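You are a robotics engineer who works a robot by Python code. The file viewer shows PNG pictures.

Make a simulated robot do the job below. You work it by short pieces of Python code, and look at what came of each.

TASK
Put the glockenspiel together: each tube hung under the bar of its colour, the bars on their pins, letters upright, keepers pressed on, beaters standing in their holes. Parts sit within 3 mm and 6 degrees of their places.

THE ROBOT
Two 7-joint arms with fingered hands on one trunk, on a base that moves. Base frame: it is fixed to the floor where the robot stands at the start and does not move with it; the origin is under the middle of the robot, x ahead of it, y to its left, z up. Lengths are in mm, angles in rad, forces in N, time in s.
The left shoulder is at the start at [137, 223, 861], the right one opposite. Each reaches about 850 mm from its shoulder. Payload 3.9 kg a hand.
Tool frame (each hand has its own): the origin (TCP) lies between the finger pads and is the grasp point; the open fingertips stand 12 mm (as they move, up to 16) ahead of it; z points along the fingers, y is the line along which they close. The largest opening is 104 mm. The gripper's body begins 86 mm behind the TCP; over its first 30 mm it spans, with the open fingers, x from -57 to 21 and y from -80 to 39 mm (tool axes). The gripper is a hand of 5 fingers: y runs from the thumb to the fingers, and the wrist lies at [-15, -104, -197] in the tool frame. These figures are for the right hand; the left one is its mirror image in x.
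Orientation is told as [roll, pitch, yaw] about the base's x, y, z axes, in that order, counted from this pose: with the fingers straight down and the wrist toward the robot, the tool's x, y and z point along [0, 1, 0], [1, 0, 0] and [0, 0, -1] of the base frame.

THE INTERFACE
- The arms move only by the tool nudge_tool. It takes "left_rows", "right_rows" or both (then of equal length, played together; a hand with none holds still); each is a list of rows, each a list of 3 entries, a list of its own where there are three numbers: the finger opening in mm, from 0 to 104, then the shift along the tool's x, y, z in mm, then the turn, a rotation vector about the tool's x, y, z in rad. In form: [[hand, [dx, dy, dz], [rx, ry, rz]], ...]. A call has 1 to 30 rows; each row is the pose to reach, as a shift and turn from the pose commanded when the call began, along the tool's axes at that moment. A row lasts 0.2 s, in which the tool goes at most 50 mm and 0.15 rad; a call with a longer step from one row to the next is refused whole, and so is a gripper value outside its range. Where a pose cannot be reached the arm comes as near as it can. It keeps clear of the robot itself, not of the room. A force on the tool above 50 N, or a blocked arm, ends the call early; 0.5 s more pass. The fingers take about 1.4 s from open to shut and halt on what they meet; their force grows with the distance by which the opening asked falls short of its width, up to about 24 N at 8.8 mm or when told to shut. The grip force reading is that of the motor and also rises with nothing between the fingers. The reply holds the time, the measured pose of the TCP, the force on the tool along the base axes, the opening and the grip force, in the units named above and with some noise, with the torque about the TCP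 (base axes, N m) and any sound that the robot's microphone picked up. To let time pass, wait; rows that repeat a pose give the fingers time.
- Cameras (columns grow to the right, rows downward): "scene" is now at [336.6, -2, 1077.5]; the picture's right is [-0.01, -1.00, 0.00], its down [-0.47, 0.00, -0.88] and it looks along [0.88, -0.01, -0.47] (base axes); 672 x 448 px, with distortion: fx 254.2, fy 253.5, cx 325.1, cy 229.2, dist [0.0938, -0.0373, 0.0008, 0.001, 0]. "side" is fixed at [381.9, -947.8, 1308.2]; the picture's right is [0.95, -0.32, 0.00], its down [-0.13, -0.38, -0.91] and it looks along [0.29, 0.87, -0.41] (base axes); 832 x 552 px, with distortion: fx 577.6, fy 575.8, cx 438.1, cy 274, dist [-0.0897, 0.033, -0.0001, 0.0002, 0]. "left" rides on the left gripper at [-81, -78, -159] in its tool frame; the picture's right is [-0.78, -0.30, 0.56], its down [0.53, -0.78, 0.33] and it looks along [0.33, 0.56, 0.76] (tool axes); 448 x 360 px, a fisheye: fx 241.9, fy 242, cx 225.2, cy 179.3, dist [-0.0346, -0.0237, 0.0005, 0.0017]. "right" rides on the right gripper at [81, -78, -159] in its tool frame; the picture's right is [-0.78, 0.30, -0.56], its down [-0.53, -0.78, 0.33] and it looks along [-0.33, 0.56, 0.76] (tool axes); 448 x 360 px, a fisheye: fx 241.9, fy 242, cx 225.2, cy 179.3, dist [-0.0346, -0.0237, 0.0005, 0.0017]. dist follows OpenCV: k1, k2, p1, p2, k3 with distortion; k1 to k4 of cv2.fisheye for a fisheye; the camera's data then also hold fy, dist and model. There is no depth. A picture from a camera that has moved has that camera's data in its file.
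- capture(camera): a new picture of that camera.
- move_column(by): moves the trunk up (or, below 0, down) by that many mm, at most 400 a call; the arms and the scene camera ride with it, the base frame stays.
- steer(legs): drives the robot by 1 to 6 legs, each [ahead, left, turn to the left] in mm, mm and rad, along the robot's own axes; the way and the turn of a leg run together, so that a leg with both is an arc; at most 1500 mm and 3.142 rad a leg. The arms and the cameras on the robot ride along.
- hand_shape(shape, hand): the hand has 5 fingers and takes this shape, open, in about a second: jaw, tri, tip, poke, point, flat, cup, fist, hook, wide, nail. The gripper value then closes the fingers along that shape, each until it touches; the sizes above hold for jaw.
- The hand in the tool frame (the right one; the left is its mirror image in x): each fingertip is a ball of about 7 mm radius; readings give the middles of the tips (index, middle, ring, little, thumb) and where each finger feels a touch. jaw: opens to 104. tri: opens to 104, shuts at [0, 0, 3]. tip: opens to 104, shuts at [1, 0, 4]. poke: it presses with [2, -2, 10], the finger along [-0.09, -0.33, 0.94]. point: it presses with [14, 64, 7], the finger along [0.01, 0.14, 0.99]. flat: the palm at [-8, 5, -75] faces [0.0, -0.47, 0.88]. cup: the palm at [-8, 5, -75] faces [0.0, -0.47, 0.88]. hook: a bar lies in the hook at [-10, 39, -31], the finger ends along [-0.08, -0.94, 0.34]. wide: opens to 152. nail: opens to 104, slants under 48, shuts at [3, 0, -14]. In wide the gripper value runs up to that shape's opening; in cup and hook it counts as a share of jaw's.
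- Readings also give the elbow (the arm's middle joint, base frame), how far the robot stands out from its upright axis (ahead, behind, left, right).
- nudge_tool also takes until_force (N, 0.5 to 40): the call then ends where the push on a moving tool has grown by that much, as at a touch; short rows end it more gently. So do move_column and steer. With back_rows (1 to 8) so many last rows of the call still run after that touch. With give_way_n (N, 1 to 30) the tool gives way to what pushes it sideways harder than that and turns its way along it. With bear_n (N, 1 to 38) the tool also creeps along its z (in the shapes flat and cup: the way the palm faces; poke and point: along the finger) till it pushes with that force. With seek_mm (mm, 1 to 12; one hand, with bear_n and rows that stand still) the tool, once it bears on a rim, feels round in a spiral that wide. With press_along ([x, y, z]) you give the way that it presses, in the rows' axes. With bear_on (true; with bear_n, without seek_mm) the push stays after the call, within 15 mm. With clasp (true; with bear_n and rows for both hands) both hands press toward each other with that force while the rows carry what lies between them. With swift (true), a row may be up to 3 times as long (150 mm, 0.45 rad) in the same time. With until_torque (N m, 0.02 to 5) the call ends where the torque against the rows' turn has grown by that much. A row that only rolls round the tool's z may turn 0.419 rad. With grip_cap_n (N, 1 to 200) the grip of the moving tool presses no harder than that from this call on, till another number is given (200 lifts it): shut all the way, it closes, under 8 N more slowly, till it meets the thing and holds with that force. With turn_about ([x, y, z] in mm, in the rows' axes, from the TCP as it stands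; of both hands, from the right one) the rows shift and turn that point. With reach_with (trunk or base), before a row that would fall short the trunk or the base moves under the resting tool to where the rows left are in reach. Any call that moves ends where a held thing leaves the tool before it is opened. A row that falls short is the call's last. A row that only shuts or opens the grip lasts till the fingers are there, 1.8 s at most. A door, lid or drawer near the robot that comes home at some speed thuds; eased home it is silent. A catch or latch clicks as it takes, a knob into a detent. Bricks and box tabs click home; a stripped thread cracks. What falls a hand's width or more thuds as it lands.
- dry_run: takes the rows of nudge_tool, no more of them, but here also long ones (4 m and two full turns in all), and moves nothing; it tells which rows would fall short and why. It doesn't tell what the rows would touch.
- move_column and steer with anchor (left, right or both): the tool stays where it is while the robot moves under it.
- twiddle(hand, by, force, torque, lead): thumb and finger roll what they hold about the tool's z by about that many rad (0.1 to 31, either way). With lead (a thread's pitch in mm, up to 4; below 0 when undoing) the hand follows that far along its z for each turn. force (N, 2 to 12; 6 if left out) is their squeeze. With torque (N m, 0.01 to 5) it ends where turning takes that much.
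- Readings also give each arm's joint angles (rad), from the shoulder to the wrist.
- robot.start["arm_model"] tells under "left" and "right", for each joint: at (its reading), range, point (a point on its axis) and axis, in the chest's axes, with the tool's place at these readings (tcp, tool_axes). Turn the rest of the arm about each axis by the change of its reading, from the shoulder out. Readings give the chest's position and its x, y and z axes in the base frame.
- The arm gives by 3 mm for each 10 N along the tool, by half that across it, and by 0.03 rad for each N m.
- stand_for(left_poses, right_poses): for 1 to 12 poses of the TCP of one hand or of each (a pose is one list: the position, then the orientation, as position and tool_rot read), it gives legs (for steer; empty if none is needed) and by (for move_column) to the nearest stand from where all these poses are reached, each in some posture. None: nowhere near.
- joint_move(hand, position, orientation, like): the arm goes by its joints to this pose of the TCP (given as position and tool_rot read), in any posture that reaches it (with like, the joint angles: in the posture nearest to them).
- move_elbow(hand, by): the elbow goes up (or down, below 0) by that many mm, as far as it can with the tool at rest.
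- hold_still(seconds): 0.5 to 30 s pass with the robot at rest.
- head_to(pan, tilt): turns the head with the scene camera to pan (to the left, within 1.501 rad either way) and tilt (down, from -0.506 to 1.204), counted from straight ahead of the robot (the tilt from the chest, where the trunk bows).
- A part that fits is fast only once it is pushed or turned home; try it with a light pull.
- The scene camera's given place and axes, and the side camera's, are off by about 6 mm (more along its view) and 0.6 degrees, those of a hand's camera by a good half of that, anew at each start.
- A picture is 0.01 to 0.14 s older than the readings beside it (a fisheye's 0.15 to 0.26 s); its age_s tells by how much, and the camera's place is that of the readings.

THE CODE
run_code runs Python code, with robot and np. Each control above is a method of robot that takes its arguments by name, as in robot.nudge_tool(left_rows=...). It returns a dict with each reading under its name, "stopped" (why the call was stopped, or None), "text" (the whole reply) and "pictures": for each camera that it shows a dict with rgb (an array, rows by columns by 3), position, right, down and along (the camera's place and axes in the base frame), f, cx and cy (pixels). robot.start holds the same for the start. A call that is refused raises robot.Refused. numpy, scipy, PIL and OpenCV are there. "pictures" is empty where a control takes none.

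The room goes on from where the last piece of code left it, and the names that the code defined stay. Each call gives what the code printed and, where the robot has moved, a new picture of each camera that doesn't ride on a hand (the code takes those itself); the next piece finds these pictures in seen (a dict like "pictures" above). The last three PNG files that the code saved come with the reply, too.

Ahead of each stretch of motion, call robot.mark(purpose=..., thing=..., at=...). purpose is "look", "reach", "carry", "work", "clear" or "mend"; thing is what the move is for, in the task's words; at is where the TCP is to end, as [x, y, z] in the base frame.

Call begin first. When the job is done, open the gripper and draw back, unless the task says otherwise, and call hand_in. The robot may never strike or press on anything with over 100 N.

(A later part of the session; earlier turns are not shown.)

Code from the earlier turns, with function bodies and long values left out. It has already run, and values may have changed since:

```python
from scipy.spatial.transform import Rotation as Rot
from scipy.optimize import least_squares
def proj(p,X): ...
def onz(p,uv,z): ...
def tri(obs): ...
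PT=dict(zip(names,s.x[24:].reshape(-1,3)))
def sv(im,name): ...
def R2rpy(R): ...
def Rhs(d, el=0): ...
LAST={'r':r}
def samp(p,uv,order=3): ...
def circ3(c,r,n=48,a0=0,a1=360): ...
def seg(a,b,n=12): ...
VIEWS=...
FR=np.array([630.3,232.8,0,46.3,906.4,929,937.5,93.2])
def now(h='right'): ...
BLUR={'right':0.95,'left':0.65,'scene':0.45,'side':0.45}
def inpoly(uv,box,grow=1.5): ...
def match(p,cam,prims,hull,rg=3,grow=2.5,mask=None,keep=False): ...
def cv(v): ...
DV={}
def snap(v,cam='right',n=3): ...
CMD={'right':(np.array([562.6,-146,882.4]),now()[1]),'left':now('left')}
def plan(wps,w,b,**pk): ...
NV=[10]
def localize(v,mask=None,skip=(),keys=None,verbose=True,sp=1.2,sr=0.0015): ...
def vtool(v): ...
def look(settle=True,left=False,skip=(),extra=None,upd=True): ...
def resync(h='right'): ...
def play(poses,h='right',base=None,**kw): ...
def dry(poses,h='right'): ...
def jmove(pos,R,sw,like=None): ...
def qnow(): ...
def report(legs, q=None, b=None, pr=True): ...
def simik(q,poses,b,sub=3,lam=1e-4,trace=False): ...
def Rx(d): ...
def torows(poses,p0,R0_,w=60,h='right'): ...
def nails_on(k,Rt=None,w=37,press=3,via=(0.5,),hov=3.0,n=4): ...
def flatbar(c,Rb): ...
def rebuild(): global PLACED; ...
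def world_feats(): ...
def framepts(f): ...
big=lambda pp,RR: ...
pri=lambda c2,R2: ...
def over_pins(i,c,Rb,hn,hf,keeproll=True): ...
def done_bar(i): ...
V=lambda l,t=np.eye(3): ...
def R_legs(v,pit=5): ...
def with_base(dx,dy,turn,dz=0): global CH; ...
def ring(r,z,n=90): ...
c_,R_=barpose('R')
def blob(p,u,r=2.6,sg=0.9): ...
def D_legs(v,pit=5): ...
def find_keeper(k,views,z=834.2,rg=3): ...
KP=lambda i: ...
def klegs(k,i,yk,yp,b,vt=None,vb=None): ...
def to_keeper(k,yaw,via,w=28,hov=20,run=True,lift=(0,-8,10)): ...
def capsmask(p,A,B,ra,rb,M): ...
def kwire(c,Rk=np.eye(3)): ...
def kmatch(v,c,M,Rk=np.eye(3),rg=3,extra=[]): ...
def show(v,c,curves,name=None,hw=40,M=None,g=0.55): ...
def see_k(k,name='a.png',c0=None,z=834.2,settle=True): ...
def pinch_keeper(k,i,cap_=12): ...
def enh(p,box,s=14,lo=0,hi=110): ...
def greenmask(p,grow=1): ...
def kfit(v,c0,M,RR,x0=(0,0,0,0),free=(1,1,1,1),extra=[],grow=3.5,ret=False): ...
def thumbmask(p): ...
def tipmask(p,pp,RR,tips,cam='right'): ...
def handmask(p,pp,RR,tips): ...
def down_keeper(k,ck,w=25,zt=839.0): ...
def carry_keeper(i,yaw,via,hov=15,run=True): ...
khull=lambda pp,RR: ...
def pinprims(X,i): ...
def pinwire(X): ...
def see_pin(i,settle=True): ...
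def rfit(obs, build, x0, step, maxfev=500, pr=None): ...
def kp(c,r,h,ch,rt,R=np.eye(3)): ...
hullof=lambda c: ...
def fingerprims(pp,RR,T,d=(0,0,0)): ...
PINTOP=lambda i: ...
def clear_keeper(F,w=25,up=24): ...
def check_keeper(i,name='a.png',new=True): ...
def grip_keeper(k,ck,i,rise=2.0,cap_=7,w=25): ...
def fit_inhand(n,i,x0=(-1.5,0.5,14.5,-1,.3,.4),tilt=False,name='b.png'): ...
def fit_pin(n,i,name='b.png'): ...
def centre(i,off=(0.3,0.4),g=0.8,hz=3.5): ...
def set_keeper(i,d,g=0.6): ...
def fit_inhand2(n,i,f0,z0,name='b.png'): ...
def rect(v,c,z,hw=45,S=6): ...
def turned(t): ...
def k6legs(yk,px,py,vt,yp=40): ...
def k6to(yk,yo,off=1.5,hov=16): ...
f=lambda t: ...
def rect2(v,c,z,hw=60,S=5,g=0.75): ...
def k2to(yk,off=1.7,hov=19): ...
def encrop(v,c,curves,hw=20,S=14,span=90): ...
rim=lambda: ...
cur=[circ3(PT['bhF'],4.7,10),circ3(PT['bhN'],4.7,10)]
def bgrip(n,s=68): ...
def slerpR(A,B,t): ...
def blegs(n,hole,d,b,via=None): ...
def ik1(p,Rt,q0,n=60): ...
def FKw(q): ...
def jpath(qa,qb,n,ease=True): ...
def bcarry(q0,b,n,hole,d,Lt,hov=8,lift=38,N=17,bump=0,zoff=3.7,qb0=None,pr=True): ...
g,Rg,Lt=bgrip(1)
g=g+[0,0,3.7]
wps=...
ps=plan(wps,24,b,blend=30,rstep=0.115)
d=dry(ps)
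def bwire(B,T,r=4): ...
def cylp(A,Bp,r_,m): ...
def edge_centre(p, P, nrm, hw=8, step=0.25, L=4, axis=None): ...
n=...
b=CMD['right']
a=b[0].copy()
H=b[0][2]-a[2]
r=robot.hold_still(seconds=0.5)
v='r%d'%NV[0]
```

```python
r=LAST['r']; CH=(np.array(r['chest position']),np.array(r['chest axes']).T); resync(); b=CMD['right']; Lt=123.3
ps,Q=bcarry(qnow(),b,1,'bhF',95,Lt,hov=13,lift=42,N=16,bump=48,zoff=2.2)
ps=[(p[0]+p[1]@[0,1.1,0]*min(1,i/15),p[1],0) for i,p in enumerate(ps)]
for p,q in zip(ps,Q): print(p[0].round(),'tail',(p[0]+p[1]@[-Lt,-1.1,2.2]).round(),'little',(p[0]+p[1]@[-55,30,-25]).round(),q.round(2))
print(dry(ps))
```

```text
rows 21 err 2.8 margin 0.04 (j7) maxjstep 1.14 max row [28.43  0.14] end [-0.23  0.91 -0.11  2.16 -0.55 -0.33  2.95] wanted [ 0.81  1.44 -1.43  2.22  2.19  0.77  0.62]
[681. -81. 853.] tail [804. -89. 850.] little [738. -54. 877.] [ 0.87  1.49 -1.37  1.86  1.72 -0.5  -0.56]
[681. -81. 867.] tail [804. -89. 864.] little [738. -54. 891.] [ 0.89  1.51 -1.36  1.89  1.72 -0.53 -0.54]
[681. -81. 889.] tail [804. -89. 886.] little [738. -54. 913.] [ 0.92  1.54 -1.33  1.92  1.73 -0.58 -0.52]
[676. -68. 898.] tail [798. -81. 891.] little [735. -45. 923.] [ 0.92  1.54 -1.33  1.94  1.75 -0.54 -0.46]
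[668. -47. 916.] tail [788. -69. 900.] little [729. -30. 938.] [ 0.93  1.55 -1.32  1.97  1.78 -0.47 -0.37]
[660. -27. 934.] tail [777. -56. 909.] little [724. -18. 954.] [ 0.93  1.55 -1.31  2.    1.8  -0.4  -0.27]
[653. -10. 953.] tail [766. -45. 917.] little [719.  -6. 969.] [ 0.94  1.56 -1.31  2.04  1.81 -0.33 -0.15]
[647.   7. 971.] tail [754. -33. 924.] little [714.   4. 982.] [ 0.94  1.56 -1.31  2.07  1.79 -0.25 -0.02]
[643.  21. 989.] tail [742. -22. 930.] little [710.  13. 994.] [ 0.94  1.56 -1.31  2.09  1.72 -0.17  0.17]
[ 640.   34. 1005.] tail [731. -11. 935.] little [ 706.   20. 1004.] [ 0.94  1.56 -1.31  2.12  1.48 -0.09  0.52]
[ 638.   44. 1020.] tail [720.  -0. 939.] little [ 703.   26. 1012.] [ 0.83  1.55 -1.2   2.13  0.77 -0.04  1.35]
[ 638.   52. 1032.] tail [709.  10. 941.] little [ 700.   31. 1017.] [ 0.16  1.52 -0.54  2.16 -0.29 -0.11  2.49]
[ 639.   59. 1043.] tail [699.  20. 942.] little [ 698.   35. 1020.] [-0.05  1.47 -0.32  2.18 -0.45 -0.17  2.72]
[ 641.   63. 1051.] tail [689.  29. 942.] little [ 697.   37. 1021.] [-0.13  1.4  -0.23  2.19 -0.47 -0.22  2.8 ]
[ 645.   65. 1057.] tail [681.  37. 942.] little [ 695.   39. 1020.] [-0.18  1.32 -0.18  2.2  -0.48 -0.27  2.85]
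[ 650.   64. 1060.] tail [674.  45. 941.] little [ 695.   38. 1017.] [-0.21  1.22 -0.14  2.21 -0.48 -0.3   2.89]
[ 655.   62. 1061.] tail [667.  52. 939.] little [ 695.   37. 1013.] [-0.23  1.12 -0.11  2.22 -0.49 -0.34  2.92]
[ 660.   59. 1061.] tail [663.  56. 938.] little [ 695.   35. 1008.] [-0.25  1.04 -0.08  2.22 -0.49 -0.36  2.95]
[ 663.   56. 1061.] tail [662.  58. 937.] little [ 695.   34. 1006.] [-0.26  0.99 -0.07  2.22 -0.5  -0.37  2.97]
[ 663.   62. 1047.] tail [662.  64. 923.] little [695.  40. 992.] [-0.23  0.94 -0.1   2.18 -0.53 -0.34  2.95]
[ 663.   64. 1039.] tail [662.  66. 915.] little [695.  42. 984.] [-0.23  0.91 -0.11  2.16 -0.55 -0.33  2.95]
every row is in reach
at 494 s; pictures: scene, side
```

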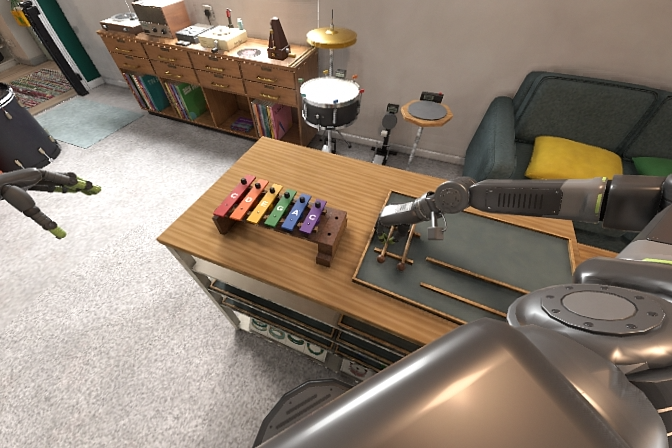

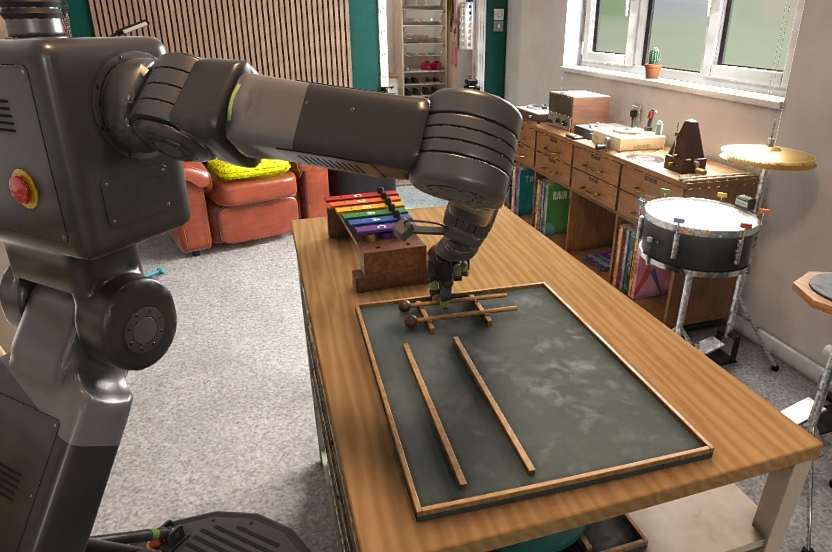

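```python
def jcheck(qa,qb,Lt,n=12):
    for s in np.linspace(0,1,n):
        p=FKw(qa+(qb-qa)*s); print('%.2f'%s,p[0].round(),'tail',(p[0]+p[1]@[-Lt,-1.1,2.2]).round(),'little',(p[0]+p[1]@[-55,30,-25]).round())
lift=[(b[0]+[0,0,z],b[1],0) for z in(6,22,48,70,80)]; qa=simik(qnow(),lift,b); Rh=Rhs(95); a=PT['bhF']+[0,0,Lt]-Rh@[0,-1.1,2.2]
qb=ik1(a+[0,0,40],Rh,np.r_[qa[:4],2.2,0.9,0.55]); print(qa.round(2),qb.round(2)); jcheck(qa,qb,Lt)
```

```text
[ 0.97  1.58 -1.28  1.96  1.75 -0.68 -0.48] [ 0.83  1.42 -1.41  2.22  2.23  0.77  0.58]
0.00 [681. -81. 927.] tail [804. -89. 924.] little [738. -54. 951.]
0.09 [669. -50. 933.] tail [790. -69. 919.] little [729. -32. 956.]
0.18 [657. -23. 943.] tail [774. -50. 916.] little [721. -13. 962.]
0.27 [648.   2. 956.] tail [758. -33. 914.] little [714.   4. 969.]
0.36 [640.  23. 970.] tail [742. -16. 912.] little [707.  18. 976.]
0.45 [636.  41. 986.] tail [727.   0. 913.] little [702.  29. 983.]
0.55 [ 634.   55. 1002.] tail [712.  15. 914.] little [698.  37. 990.]
0.64 [ 635.   65. 1018.] tail [698.  29. 918.] little [695.  43. 996.]
0.73 [ 639.   71. 1033.] tail [685.  41. 922.] little [ 694.   47. 1002.]
0.82 [ 645.   72. 1046.] tail [675.  51. 928.] little [ 693.   48. 1006.]
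0.91 [ 653.   70. 1057.] tail [667.  60. 935.] little [ 694.   46. 1009.]
1.00 [ 663.   64. 1066.] tail [662.  66. 942.] little [ 695.   42. 1011.]
at 494 s; pictures: none, as the robot has not moved
```

```python
robot.mark(purpose='carry',thing='beater',at=(a-[0,0,30]).round(1).tolist())
lift=[(b[0]+[0,0,z],b[1],0) for z in(5,20,48,78,95)]; r=play(lift)
t=r.get('right_touch'); assert t and all(t[j] is not None for j in(0,1,4)),'contacts'
qa=qnow(); qb=ik1(a+[0,0,34],Rh,np.r_[qa[:4],2.2,0.9,0.55]); print(qb.round(2))
NV[0]+=1; v='r%d'%NV[0]; snap(v); DV[v]=np.zeros(6); VL1=v; snap('d202','side'); snap('s202','scene')
pp,RR=vtool(v); B_,T_=pp+RR@[66.4,-1.1,2.2],pp+RR@[-Lt,-1.1,2.2]
sv(np.hstack([show(v,pp,bwire(B_,T_),hw=130),show('d202',pp,bwire(B_,T_),hw=70)]),'a.png')
```

```text
t 495.1  | at [678.9 -78.8 939.4] off aim [-2.5  2.1 -2.1] [ 0.17 -0.13 -0.07] | F [0.0, 0.6, -0.9]  w 3.4 gf 10.5 | q [ 0.97  1.6  -1.24  1.99  1.75 -0.7  -0.46] elb z 1218
    ['right_touch: [[9.2, 3.0, 3.7], [-8.7, 1.7, 3.0], -, -, [-0.5, -5.0, 2.8]]']
[ 0.8   1.41 -1.4   2.2   2.21  0.77  0.6 ]
at 495 s; pictures: scene, side, a.png
```

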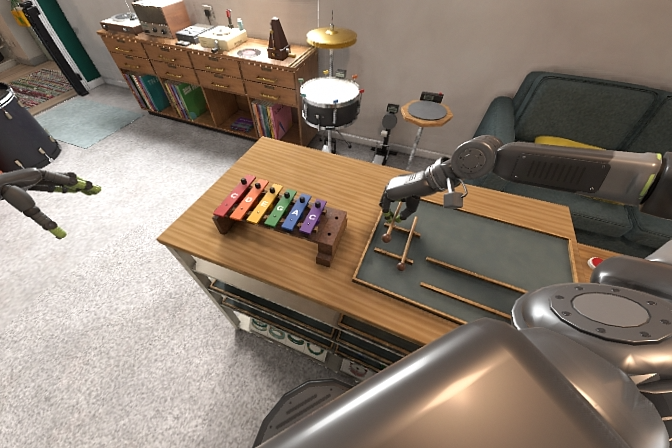

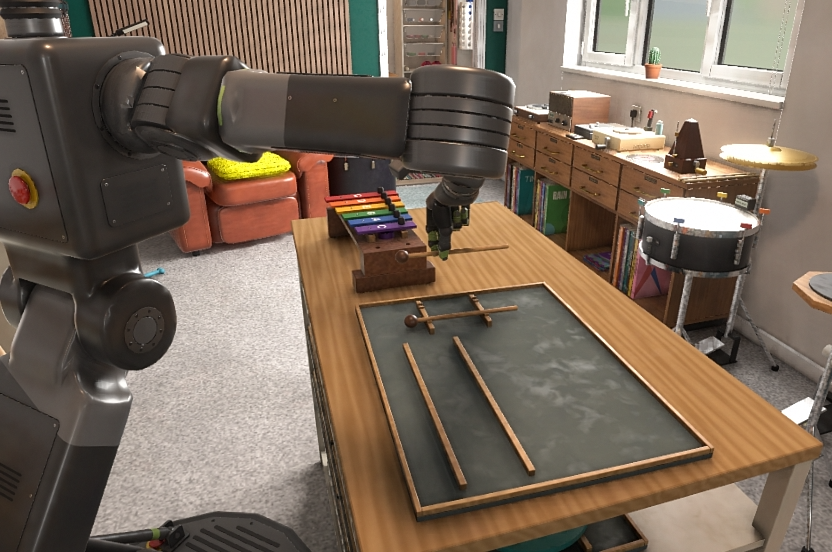

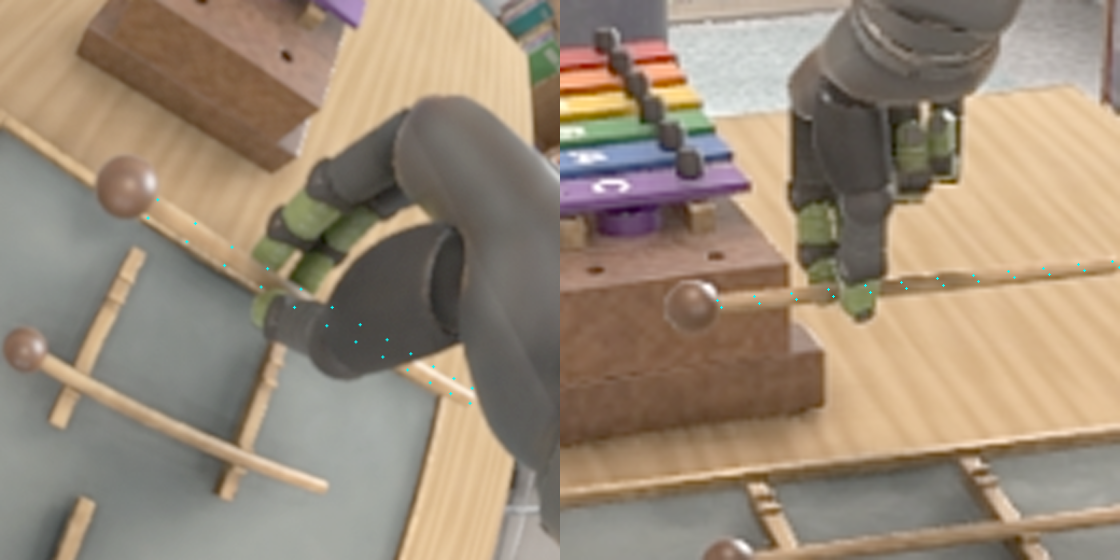

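```python
r=jmove(a+[0,0,34],Rh,None,like=qb)
print(r['right_tool_rot'],np.degrees(Rot.from_matrix(now()[1]@Rh.T).as_rotvec()).round(2))
def blook(hole,Lt,yz=(-1.1,2.2)):
    LAST['r']=robot.hold_still(seconds=0.5); NV[0]+=1; n=NV[0]
    for c_,k in(('right','r'),('left','l'),('scene','s'),('side','d')): snap('%sb%d'%(k,n),c_); DV['%sb%d'%(k,n)]=np.zeros(6)
    pp,RR=vtool('rb%d'%n); T_=pp+RR@[-Lt,*yz]; print('tail minus hole (raw)',(T_-PT[hole]).round(1),'tilt',np.degrees(RR[:2,0]).round(2),LAST['r'].get('right_touch'),LAST['r']['right_mean force']); return n,pp,RR,T_
n,pp,RR,T_=blook('bhF',Lt); cur=[circ3(PT['bhF'],4.7,10),circ3(T_,4,8),seg(T_,T_+RR[:,0]*190)]; c_=(T_+PT['bhF'])/2
sv(np.hstack([show('%sb%d'%(k,n),c_,cur,hw=hw,g=0.8) for k,hw in(('r',50),('l',30))]),'a.png'); sv(np.hstack([show('%sb%d'%(k,n),c_,cur,hw=hw,g=0.8) for k,hw in(('s',30),('d',35))]),'b.png')
```

```text
Traceback (most recent call last):
  File "code244", line 1, in <module>
    r=jmove(a+[0,0,34],Rh,None,like=qb)
  File "code61", line 4, in jmove
    r=robot.joint_move(hand='right',position=pos.tolist(),orientation=R2rpy(R).tolist(),like=qt.tolist()); LAST['r']=r
Refused: it found no way there; nothing moved
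at 495 s; pictures: scene, side
```

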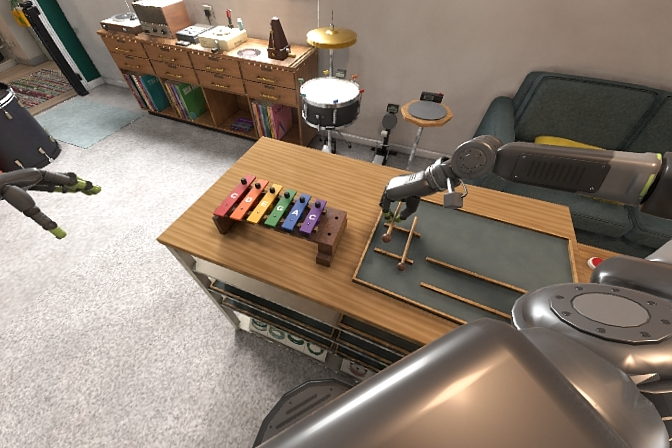

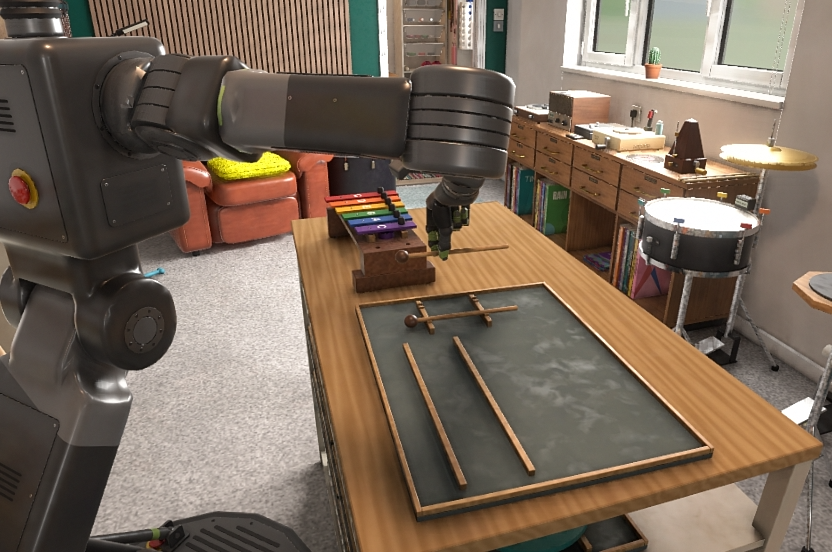

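```python
resync(); b=CMD['right']; qa=qnow(); print(R2rpy(Rh), qa, FKw(qa)[0]-b[0], np.degrees(Rot.from_matrix(FKw(qa)[1]@b[1].T).as_rotvec()).round(2))
def jrows(qa,qb,b,N=16,end=None):
    v=np.ones(N); v[0]=v[-1]=0.45; v[1]=v[-2]=0.8; t=np.cumsum(v)/v.sum(); p0,R0=FKw(qa); dp=b[0]-p0; dR=R0.T@b[1]
    return [(FKw(qa+(qb-qa)*s)[0]+dp,FKw(qa+(qb-qa)*s)[1]@dR,0) for s in t],t
ps,t=jrows(qa,qb,b); print(robot.dry_run(right_rows=torows(ps,b[0],b[1],h='right'))['text'][:600])
print(robot.dry_run(right_rows=torows([(a+[0,0,34],Rh,0)],b[0],b[1],h='right'))['text'][:600])
pm,t=jrows(qa,qb,FKw(qa))
for lam in(1e-4,1e-3,3e-3):
  for sub in(1,2,4):
    o=[]
    for dz in(-12,-8,-4,0,4,8,12):
        Q=simik(qa,[(p[0]+[0,0,dz*min(1,2.2*s)],p[1],0) for p,s in zip(pm,t)],FKw(qa),sub=sub,lam=lam,trace=True); o.append('%+d:%s%.2f'%(dz,'OK' if Q[-1][5]>0 else 'xx',np.abs(np.diff(Q,axis=0)).max()))
    print(lam,sub,o)
```

```text
[1.57 0.   0.09] [ 0.97  1.6  -1.24  1.99  1.75 -0.7  -0.46] [-0.05 -1.65  2.38] [-0.   -0.1  -0.08]
every row is in reach
right fingertips at the last pose, as now bent (base frame): [[672.0, 69.0, 1068.0], [671.0, 69.0, 1050.0], [666.0, -2.0, 1033.0], [666.0, -7.0, 1022.0], [654.0, 66.0, 1059.0]]
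right hand would fall short: row 1 (row 1: joint 3, 5 at its end (1 is at the shoulder); short by 84.0 mm and 0.89 rad; another posture of the arm reaches the last pose; with reach_with the robot looks for a place from which the rows are in reach)
right fingertips at the last pose, as now bent (base frame): [[672.0, 67.0, 1070.0], [671.0, 67.0, 1052.0], [666.0, -4.0, 1035.0], [666.0, -9.0, 1024.0], [653.0, 64.0, 1061.0]]
0.0001 1 ['-12:OK0.21', '-8:OK0.19', '-4:OK0.15', '+0:OK0.11', '+4:OK0.10', '+8:OK0.12', '+12:OK0.18']
0.0001 2 ['-12:OK0.25', '-8:OK0.19', '-4:OK0.16', '+0:OK0.10', '+4:OK0.10', '+8:OK0.18', '+12:OK0.28']
0.0001 4 ['-12:OK0.34', '-8:OK0.23', '-4:OK0.15', '+0:OK0.10', '+4:OK0.10', '+8:OK0.20', '+12:OK0.34']
0.001 1 ['-12:OK0.14', '-8:OK0.13', '-4:OK0.12', '+0:OK0.10', '+4:OK0.10', '+8:OK0.10', '+12:OK0.10']
0.001 2 ['-12:OK0.15', '-8:OK0.13', '-4:OK0.12', '+0:OK0.10', '+4:OK0.10', '+8:OK0.10', '+12:OK0.10']
0.001 4 ['-12:OK0.19', '-8:OK0.16', '-4:OK0.12', '+0:OK0.10', '+4:OK0.10', '+8:OK0.10', '+12:OK0.13']
0.003 1 ['-12:OK0.12', '-8:OK0.11', '-4:OK0.11', '+0:OK0.10', '+4:OK0.10', '+8:OK0.10', '+12:OK0.10']
0.003 2 ['-12:OK0.13', '-8:OK0.12', '-4:OK0.11', '+0:OK0.10', '+4:OK0.10', '+8:OK0.10', '+12:OK0.10']
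0.003 4 ['-12:OK0.14', '-8:OK0.13', '-4:OK0.11', '+0:OK0.10', '+4:OK0.10', '+8:OK0.10', '+12:OK0.10']
at 495 s; pictures: scene, side
```

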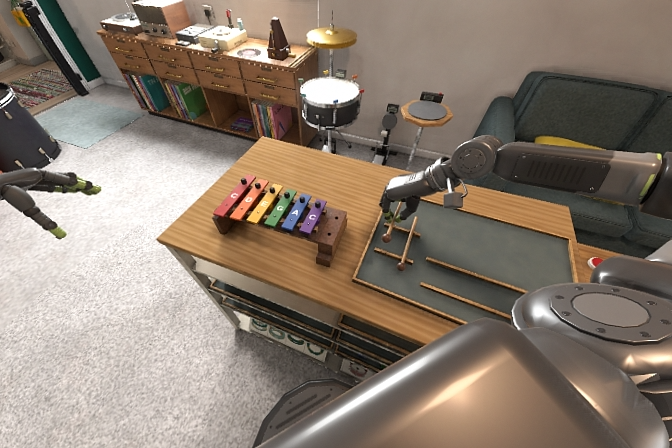

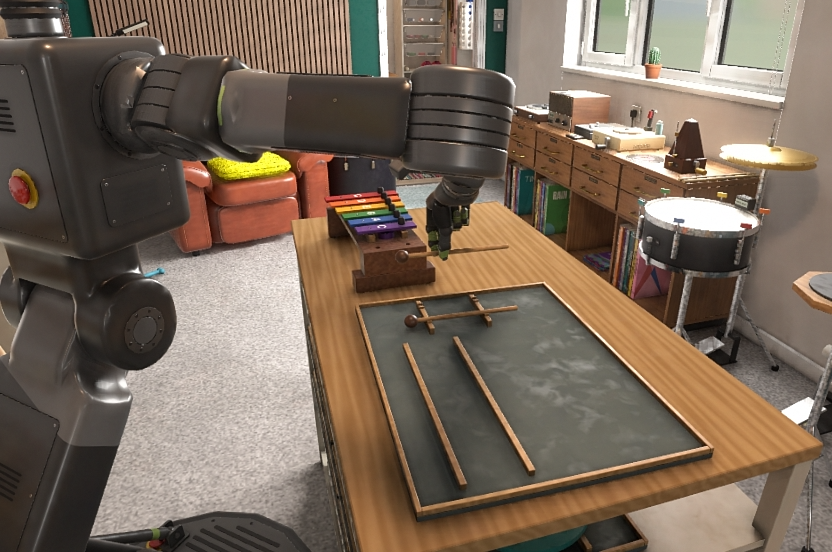

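```python
ps,t=jrows(qa,qb,b,N=16); ps=ps[:-1]+[(a+[0,0,30],Rh,0),(a+[0,0,20],Rh,0),(a+[0,0,13],Rh,0)]
Q=simik(qa,ps,b,trace=True); print(Q[-1].round(2),np.abs(np.diff(Q,axis=0)).max().round(2)); d=dry(ps); print(d, '| further turn:',dry(ps+[(a+[0,0,13],Rhs(x),0) for x in(88,81,74,67)])); assert d.startswith('every') and Q[-1][5]>0
r=play(ps)
def blook(hole,Lt,yz=(-1.1,2.2)):
    LAST['r']=robot.hold_still(seconds=0.5); NV[0]+=1; n=NV[0]
    for c_,k in(('right','r'),('left','l'),('scene','s'),('side','d')): snap('%sb%d'%(k,n),c_); DV['%sb%d'%(k,n)]=np.zeros(6)
    pp,RR=vtool('rb%d'%n); T_=pp+RR@[-Lt,*yz]; print('tail minus hole (raw)',(T_-PT[hole]).round(1),'tilt',np.degrees(RR[:2,0]).round(2),LAST['r'].get('right_touch'),LAST['r']['right_mean force']); return n,pp,RR,T_
n,pp,RR,T_=blook('bhF',Lt); cur=[circ3(PT['bhF'],4.7,10),circ3(T_,4,8),seg(T_,T_+RR[:,0]*190)]; c_=(T_+PT['bhF'])/2
sv(np.hstack([show('%sb%d'%(k,n),c_,cur,hw=hw,g=0.8) for k,hw in(('r',50),('l',30))]),'a.png'); sv(np.hstack([show('%sb%d'%(k,n),c_,cur,hw=hw,g=0.8) for k,hw in(('s',30),('d',35))]),'b.png')
```

```text
[ 0.6   1.37 -1.23  2.16  2.14  0.76  0.61] 0.12
every row is in reach | further turn: every row is in reach
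t 499.2  | at [ 664.9   61.8 1039.8] off aim [ 2.  -2.3  1.3] [-0.29 -0.01 -0.  ] | F [-0.7, 0.6, -0.1]  w 1.7 gf 10.2 | q [ 0.51  1.38 -1.14  2.17  2.14  0.74  0.61] elb z 1154
    ['right_touch: [[7.6, 1.5, 3.3], [-8.2, 2.7, 2.9], -, -, [-0.8, -5.9, 3.0]]']
tail minus hole (raw) [ 0.9 -2.  14.1] tilt [0.   0.33] [[7.9, 1.4, 2.7], [-9.1, 3.1, 3.3], None, None, [-0.7, -5.9, 3.2]] [0.17, 0.2, -0.34]
at 500 s; pictures: scene, side, a.png, b.png
```

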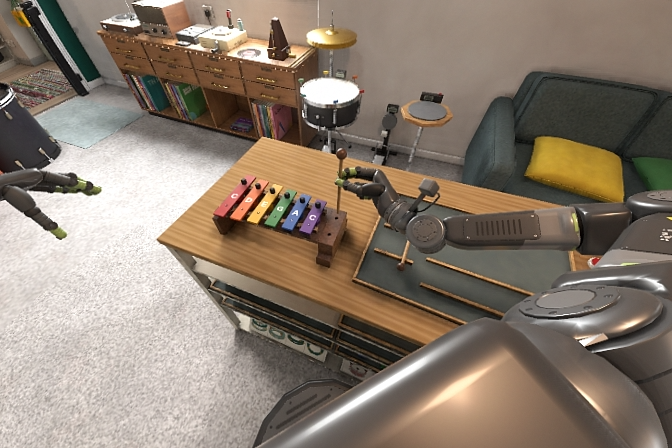

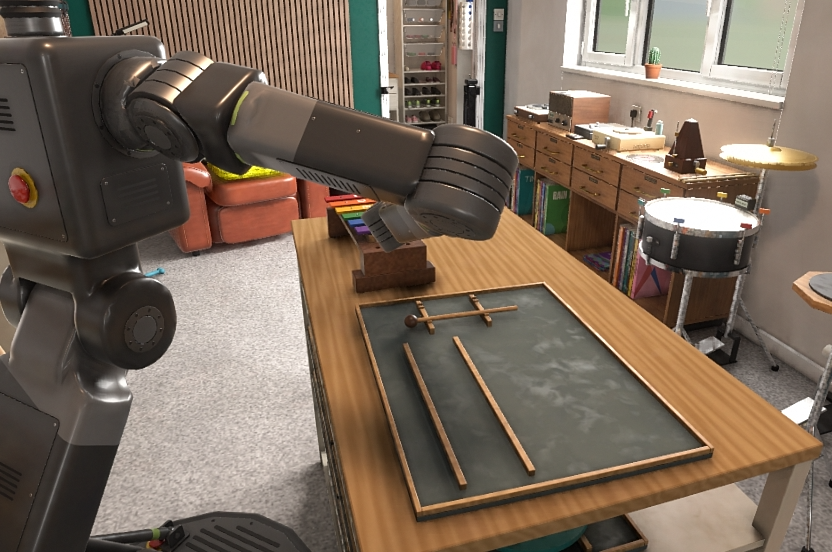

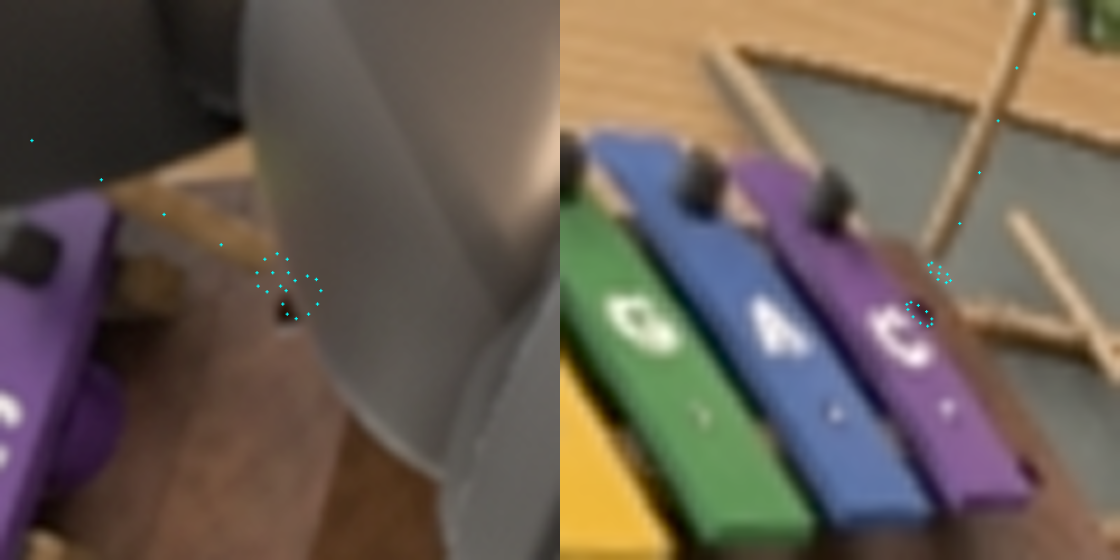

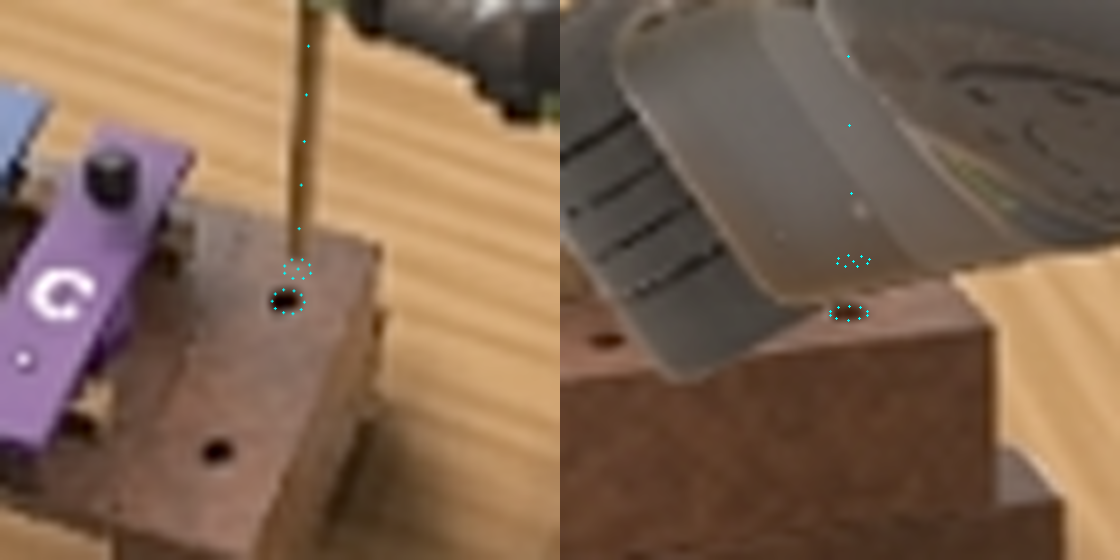

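```python
def reg_b(n,Lt):
    pp,RR=vtool('rb%d'%n)
    hulls=[np.array([pp+RR@[x,y,z] for x in(-25,22) for y in(-35,45) for z in(-60,12)]+[pp+RR@[x,y,z] for x in(-62,24) for y in(-75,60) for z in(-130,-35)]),np.vstack([pp+RR@[x,0,2]+circ3([0,0,0],9,8) for x in(-Lt-3,80)])]
    keys=set(framepts(FR))
    for k in 'lsr':
        v='%sb%d'%(k,n); p=VIEWS[v][1]; H,W=p['rgb'].shape[:2]; M=np.zeros((H,W),bool)
        if k=='r': M|=handmask(p,pp,RR,LAST['r']['right_fingertips'])|inpoly(proj(p,hulls[1]),np.array([0,0,W,H]),1)
        else:
            for h_ in hulls: M|=inpoly(proj(p,h_),np.array([0,0,W,H]),1)
        localize(v,M,keys=keys,sp=1.2 if k!='s' else 2.5,sr=0.0015 if k!='s' else 0.003)
reg_b(n,Lt); pp,RR=vtool('rb%d'%n); print(pp.round(2),np.degrees(RR[:2,0]).round(2))
T_=pp+RR@[-Lt,-1.1,2.2]; cur=[circ3(PT['bhF'],4.7,10),circ3(PT['bhN'],4.7,10),circ3(T_,4,8),seg(T_,T_+RR[:,0]*190)]
sv(np.hstack([show('%sb%d'%(k,n),T_+[0,0,z],cur,hw=hw,g=0.8) for k,hw,z in(('r',150,110),('l',55,90),('s',50,90))]),'a.png')
```

```text
lb127 left 24 feats, med 0.16 px shift [-0.2  0.3 -0.2] [ 0.01 -0.07  0.01]
sb127 scene 24 feats, med 0.19 px shift [-4.5  1.7  1.1] [0.17 0.38 0.02]
rb127 right 15 feats, med 0.23 px shift [ 2.9 -2.9  1.4] [-0.03  0.04 -0.04]
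[ 666.66   59.98 1040.93] [-0.    0.39]
at 500 s; pictures: a.png
```

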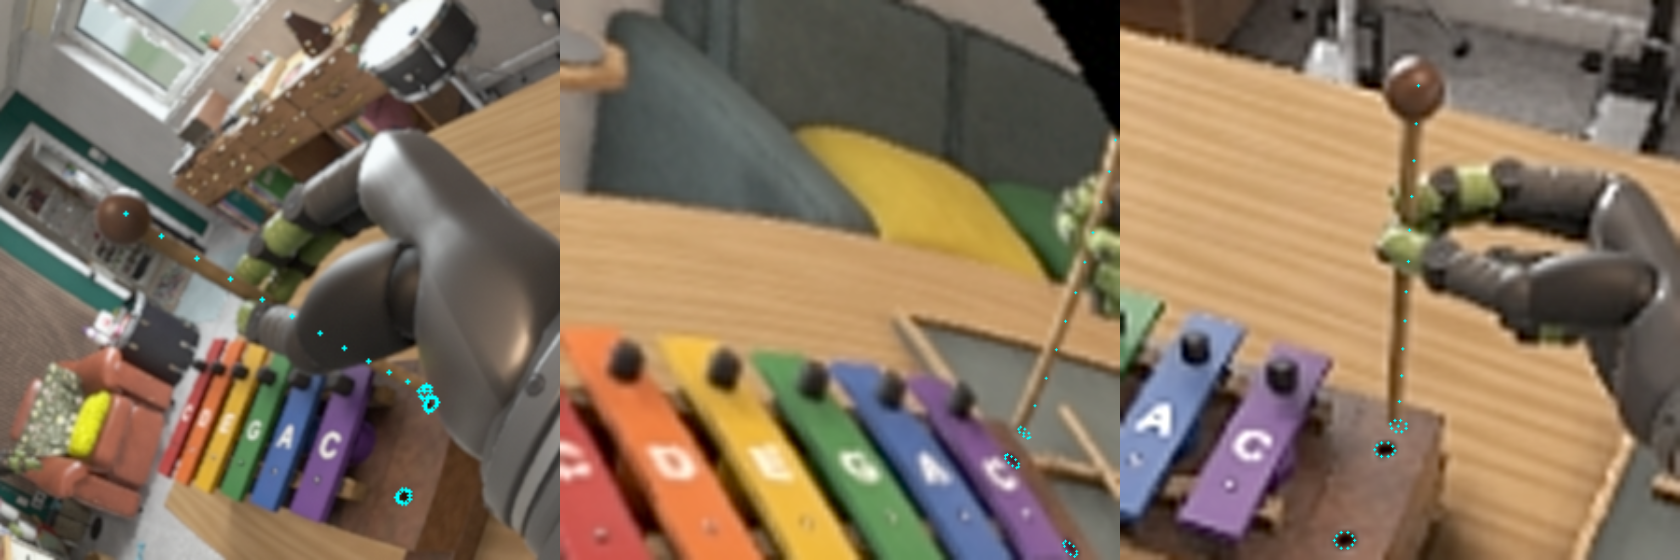

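```python
from scipy.ndimage import gaussian_filter1d
print(BLUR)
def shaft_off(v,P,u,L=5,rg=4,r_=4.0):
    cam,p=cv(v); w_=np.cross(P-p['position'],u); w_/=np.linalg.norm(w_); mmpp=1/np.linalg.norm(proj(p,P+w_*.5)[0]-proj(p,P-w_*.5)[0]); sg=max(0.75,np.ravel(BLUR[cam])[0])*mmpp
    hw=r_+rg*0.6+2.2*sg; s=np.arange(-hw,hw+1e-6,0.2); I=np.mean([samp(p,proj(p,P+u*t+s[:,None]*w_)) for t in np.linspace(-L,L,9)],0); best=None
    ss=np.arange(-hw-10,hw+10,0.1)
    for o in np.arange(-rg,rg+.01,0.1):
        x=(ss-o)/r_; ins=np.abs(x)<1; nz=np.sqrt(np.clip(1-x*x,0,1)); B=np.stack([x<=-1,x>=1,ins,ins*x,ins*nz],1).astype(float); B=gaussian_filter1d(B,sg/0.1,axis=0,mode='nearest'); B=np.stack([np.interp(s,ss,B[:,j]) for j in range(5)],1)
        co=np.linalg.solve(B.T@B+np.diag([1e-4,1e-4,1e-4,.15,.3]),B.T@I); e=((I-B@co)**2).sum()+.15*(co[3]**2).sum()+.3*(co[4]**2).sum()
        if best is None or e<best[0]: best=(e,o,np.linalg.norm(co[2]+.7*co[4]-co[0]),np.linalg.norm(co[2]+.7*co[4]-co[1]))
    return P+w_*best[1],w_,best[1],best[0]/((I-I.mean(0))**2).sum(),min(best[2:]),mmpp
def fit_axis(n,T_,u,spec,ball=190,show_=True):
    A=[];rows=[]
    for k,hs in spec.items():
        v='%sb%d'%(k,n); o=[]
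        for h_ in hs:
            Pm,w_,off,c_,con,mmpp=shaft_off(v,T_+u*h_,u); o.append('%d:%+.1f(%.2f,%d)'%(h_,off,c_,con))
            if c_<0.3 and con>10 and abs(off)<3.9: sg=0.12*mmpp+0.25; rows.append((np.r_[w_[:2],w_[:2]*h_/100]/sg,off/sg))
        print(v,'w',w_.round(2),' '.join(o))
    A=np.array([r[0] for r in rows]); y=np.array([r[1] for r in rows]); s=least_squares(lambda x:np.r_[A@x-y,x[2:]/2.5],np.zeros(4),loss='cauchy',f_scale=1.5); x=s.x; C=np.linalg.inv(s.jac.T@s.jac)
    T2=T_+[x[0],x[1],0]; u2=u+[x[2]/100,x[3]/100,0]; u2/=np.linalg.norm(u2); print('tip',T2.round(2),'+-',np.sqrt(np.diag(C))[:2].round(2),'tilt deg',np.degrees(u2[:2]).round(2),'res rms',np.sqrt(np.mean((A@x-y)**2)).round(2)); return T2,u2
T2,u2=fit_axis(n,T_,RR[:,0],{'r':(12,20,28,140,150,160,170),'l':(10,20,32,44,70,85,100,150,165),'s':(12,25,40,55,70,85,100,150,165)})
print('minus hole',(T2-PT['bhF']).round(2),'tip in tool',(RR.T@(T2-pp)).round(2),'dir in tool',(RR.T@u2).round(3))
cur=[circ3(PT['bhF'],4.7,10),circ3(T2,4,8),circ3(T2+u2*190,11,10)]; c_=(T2+PT['bhF'])/2
sv(np.hstack([show('%sb%d'%(k,n),c_,cur,hw=hw,g=0.7) for k,hw in(('r',25),('l',14),('s',14))]),'a.png')
```

```text
{'right': 0.95, 'left': 0.65, 'scene': 0.45, 'side': 0.45}
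rb127 w [ 0.93 -0.37  0.  ] 12:+2.2(0.01,18) 20:+1.8(0.07,23) 28:-2.3(0.06,23) 140:-1.0(0.01,72) 150:-1.3(0.01,80) 160:+1.5(0.20,35) 170:+1.4(0.06,22)
lb127 w [-0.79 -0.61  0.  ] 10:-4.0(0.08,22) 20:-4.0(0.07,30) 32:-3.7(0.06,31) 44:-3.2(0.09,38) 70:-2.6(0.05,39) 85:-2.2(0.12,20) 100:-1.1(0.08,104) 150:+0.1(0.05,62) 165:+1.1(0.04,106)
sb127 w [ 0.27 -0.96  0.01] 12:-0.8(0.08,75) 25:-1.0(0.04,142) 40:-1.2(0.05,132) 55:-0.8(0.02,134) 70:-0.4(0.02,124) 85:-0.5(0.05,139) 100:-0.4(0.10,39) 150:+0.7(0.20,10) 165:-0.4(0.02,141)
tip [669.05  63.61 917.62] +- [0.36 0.38] tilt deg [-1.67 -0.46] res rms 3.29
minus hole [ 7.47 -2.67 15.36] tip in tool [-123.28    2.77    4.24] dir in tool [ 1.   -0.03 -0.01]
at 500 s; pictures: a.png
```

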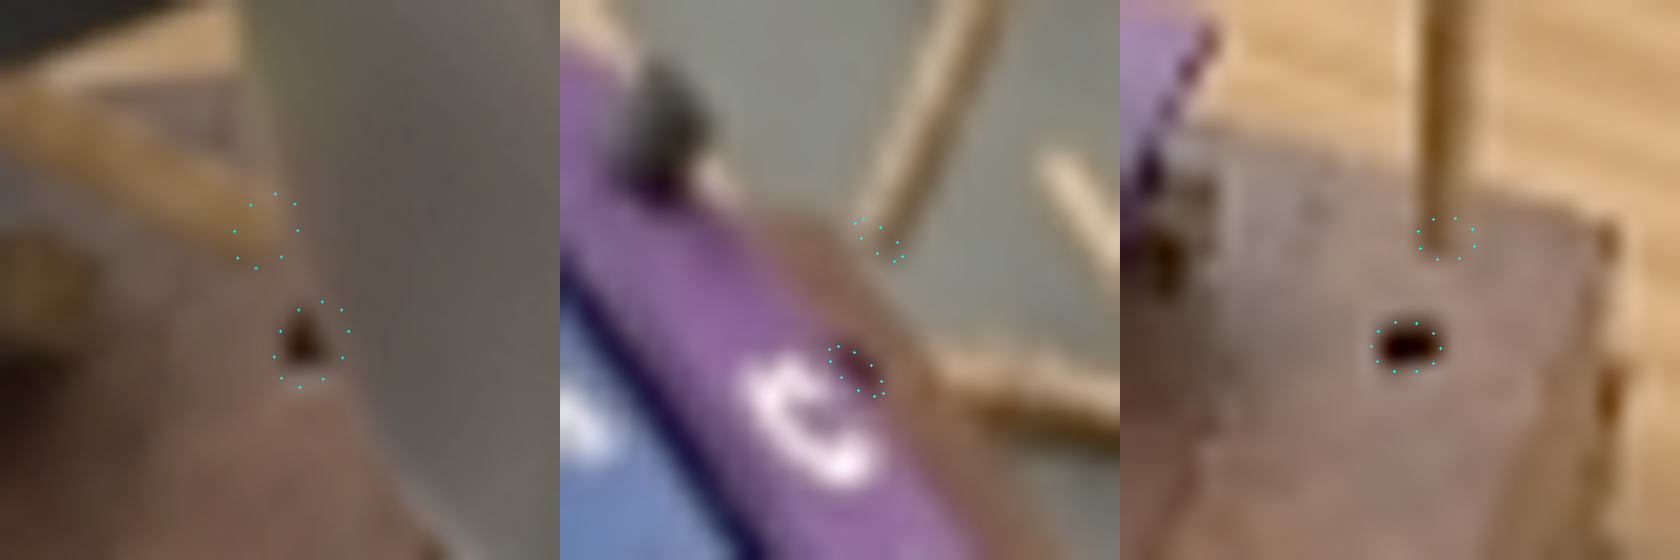

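```python
T2,u2=fit_axis(n,T2,u2,{'r':(8,14,20,142,150),'l':(8,16,24,32,44,70,85,100,150,165),'s':(12,25,40,55,70,85,100,165)})
Bc=T2+u2*190
for k in 'rs':
    v='%sb%d'%(k,n); cam,p=cv(v); m=match(p,cam,[dict(k='sph',m='b',o=Bc,r=11.3),cylp(T2,Bc,4,'s')],np.vstack([circ3(Bc,12,12),Bc+circ3([0,0,0],12,12)[:,[0,2,1]],Bc+circ3([0,0,0],12,12)[:,[2,0,1]]]),rg=3)
    print(v,m and (m[0].round(2),round(m[1],2))); LAST['ob'+k]=(p,proj(p,Bc)[0]+m[0])
print('ball tri',(tri([LAST['obr'],LAST['obs']])[0]-Bc).round(2))
print('minus hole',(T2-PT['bhF']).round(2),'tip in tool',(RR.T@(T2-pp)).round(2),'dir in tool',(RR.T@u2).round(4))
```

```text
rb127 w [ 0.93 -0.36  0.02] 8:+0.0(0.02,18) 14:-0.4(0.03,21) 20:-0.8(0.05,16) 142:-0.5(0.01,86) 150:-0.6(0.01,79)
lb127 w [-0.79 -0.61 -0.03] 8:-0.4(0.06,29) 16:-0.3(0.06,29) 24:-0.2(0.07,31) 32:-0.2(0.07,32) 44:+0.1(0.14,33) 70:-0.4(0.05,44) 85:-0.5(0.04,37) 100:+0.0(0.06,104) 150:-0.4(0.05,67) 165:+0.2(0.04,101)
sb127 w [ 0.27 -0.96  0.  ] 12:-3.7(0.05,60) 25:+0.1(0.04,146) 40:-0.2(0.05,126) 55:+0.3(0.02,133) 70:+0.3(0.02,126) 85:+0.2(0.05,141) 100:+0.1(0.10,39) 165:-0.2(0.02,139)
tip [669.07  63.85 917.62] +- [0.27 0.35] tilt deg [-1.81 -0.48] res rms 1.44
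rb127 (array([-0.78,  2.22]), np.float64(0.32))
sb127 (array([5.42, 5.63]), np.float64(0.22))
ball tri [ -9.51 -15.94  -0.8 ]
minus hole [ 7.49 -2.44 15.36] tip in tool [-123.28    2.81    4.48] dir in tool [ 1.   -0.03 -0.01]
at 500 s; pictures: none, as the robot has not moved
```

```python
HT,HU=RR.T@(T2-pp),RR.T@u2
def b_target(hole,hz,pp,RR,off=(0,0)):
    u=RR@HU; ax=np.cross(u,[0,0,1.]); Rn=Rot.from_rotvec(ax/np.linalg.norm(ax)*np.arcsin(np.linalg.norm(ax))).as_matrix()@RR; return PT[hole]+[off[0],off[1],hz]-Rn@HT,Rn
CMD['right']=(pp,RR); b=CMD['right']; a2,Rn=b_target('bhF',5,pp,RR,off=(0.6,-0.2)); print((a2-pp).round(1))
r=play([(pp+(a2-pp)*[.6,.6,.4],slerpR(RR,Rn,.6),0),(pp+(a2-pp)*[1,1,.85],Rn,0),(a2,Rn,0)])
def b_measure(hole,spec=None):
    global HT,HU
    n,pp,RR,_=blook(hole,Lt); reg_b(n,Lt); pp,RR=vtool('rb%d'%n); T_=pp+RR@HT; print('by hand pose',(T_-PT[hole]).round(2),'tilt',np.degrees((RR@HU)[:2]).round(2))
    T2,u2=fit_axis(n,T_,RR@HU,spec or {'r':(14,20,26,142,150),'l':(16,24,32,44,56,80,100,150,165),'s':(32,44,56,70,85,100,165)})
    print('minus hole',(T2-PT[hole]).round(2),'tip in tool',(RR.T@(T2-pp)).round(2),'dir',(RR.T@u2).round(3)); CMD['right']=(pp,RR)
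    cur=[circ3(PT[hole],4.7,10),circ3(T2,4,8)]; c_=(T2+PT[hole])/2
    sv(np.hstack([show('%sb%d'%(k,n),c_,cur,hw=hw,g=0.7) for k,hw in(('r',25),('l',14),('s',14))]),'a.png'); sv(np.hstack([show('%sb%d'%(k,n),c_,[],hw=hw,g=0.7) for k,hw in(('r',25),('l',14),('s',14))]),'b.png'); return n,pp,RR,T2,u2
n,pp,RR,T2,u2=b_measure('bhF')
```

```text
[ -3.    3.3 -10.3]
t 500.8  | at [ 661.6   65.6 1030.5] off aim [-2.1  2.3 -0.1] [ 0.04 -0.35 -0.14] | F [0.0, -0.1, 0.0]  w 1.7 gf 10.1 | q [ 0.5   1.36 -1.14  2.16  2.16  0.74  0.59] elb z 1148
    ['right_touch: [[7.7, 2.3, 2.6], [-9.0, 2.9, 2.7], -, -, [-1.3, -6.5, 2.7]]']
tail minus hole (raw) [-3.7  0.5  4.8] tilt [1.44 0.83] [[7.7, 2.9, 2.5], [-8.8, 3.0, 3.2], None, None, [-0.9, -4.9, 3.4]] [-0.59, -0.17, -0.04]
lb128 left 24 feats, med 0.17 px shift [-0.1  0.3 -0.1] [ 0.   -0.07 -0.01]
sb128 scene 23 feats, med 0.15 px shift [-3.1  0.8  1. ] [0.12 0.27 0.03]
rb128 right 13 feats, med 0.20 px shift [ 0.9 -2.6  0.6] [-0.08  0.06 -0.04]
by hand pose [0.69 0.23 4.98] tilt [-0.34  0.05]
rb128 w [ 0.93 -0.36  0.01] 14:+0.5(0.01,15) 20:-0.3(0.01,17) 26:-0.8(0.00,19) 142:-0.1(0.01,89) 150:-0.3(0.01,122)
lb128 w [-0.79 -0.61 -0.  ] 16:-0.7(0.08,30) 24:-0.6(0.07,32) 32:-0.4(0.06,33) 44:-0.7(0.08,34) 56:-0.6(0.08,45) 80:-0.7(0.05,44) 100:-1.0(0.02,122) 150:-1.0(0.05,89) 165:-0.4(0.03,178)
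sb128 w [ 0.28 -0.96  0.  ] 32:+0.4(0.06,129) 44:+0.0(0.05,159) 56:+0.2(0.03,131) 70:+0.8(0.03,134) 85:+0.7(0.05,124) 100:+0.9(0.13,33) 165:+0.1(0.06,181)
tip [662.85  66.56 907.24] +- [0.32 0.38] tilt deg [-0.48  0.13] res rms 1.18
minus hole [1.27 0.28 4.98] tip in tool [-123.27    3.4     4.47] dir [ 1.   -0.04 -0.01]
at 501 s; pictures: scene, side, a.png, b.png
```

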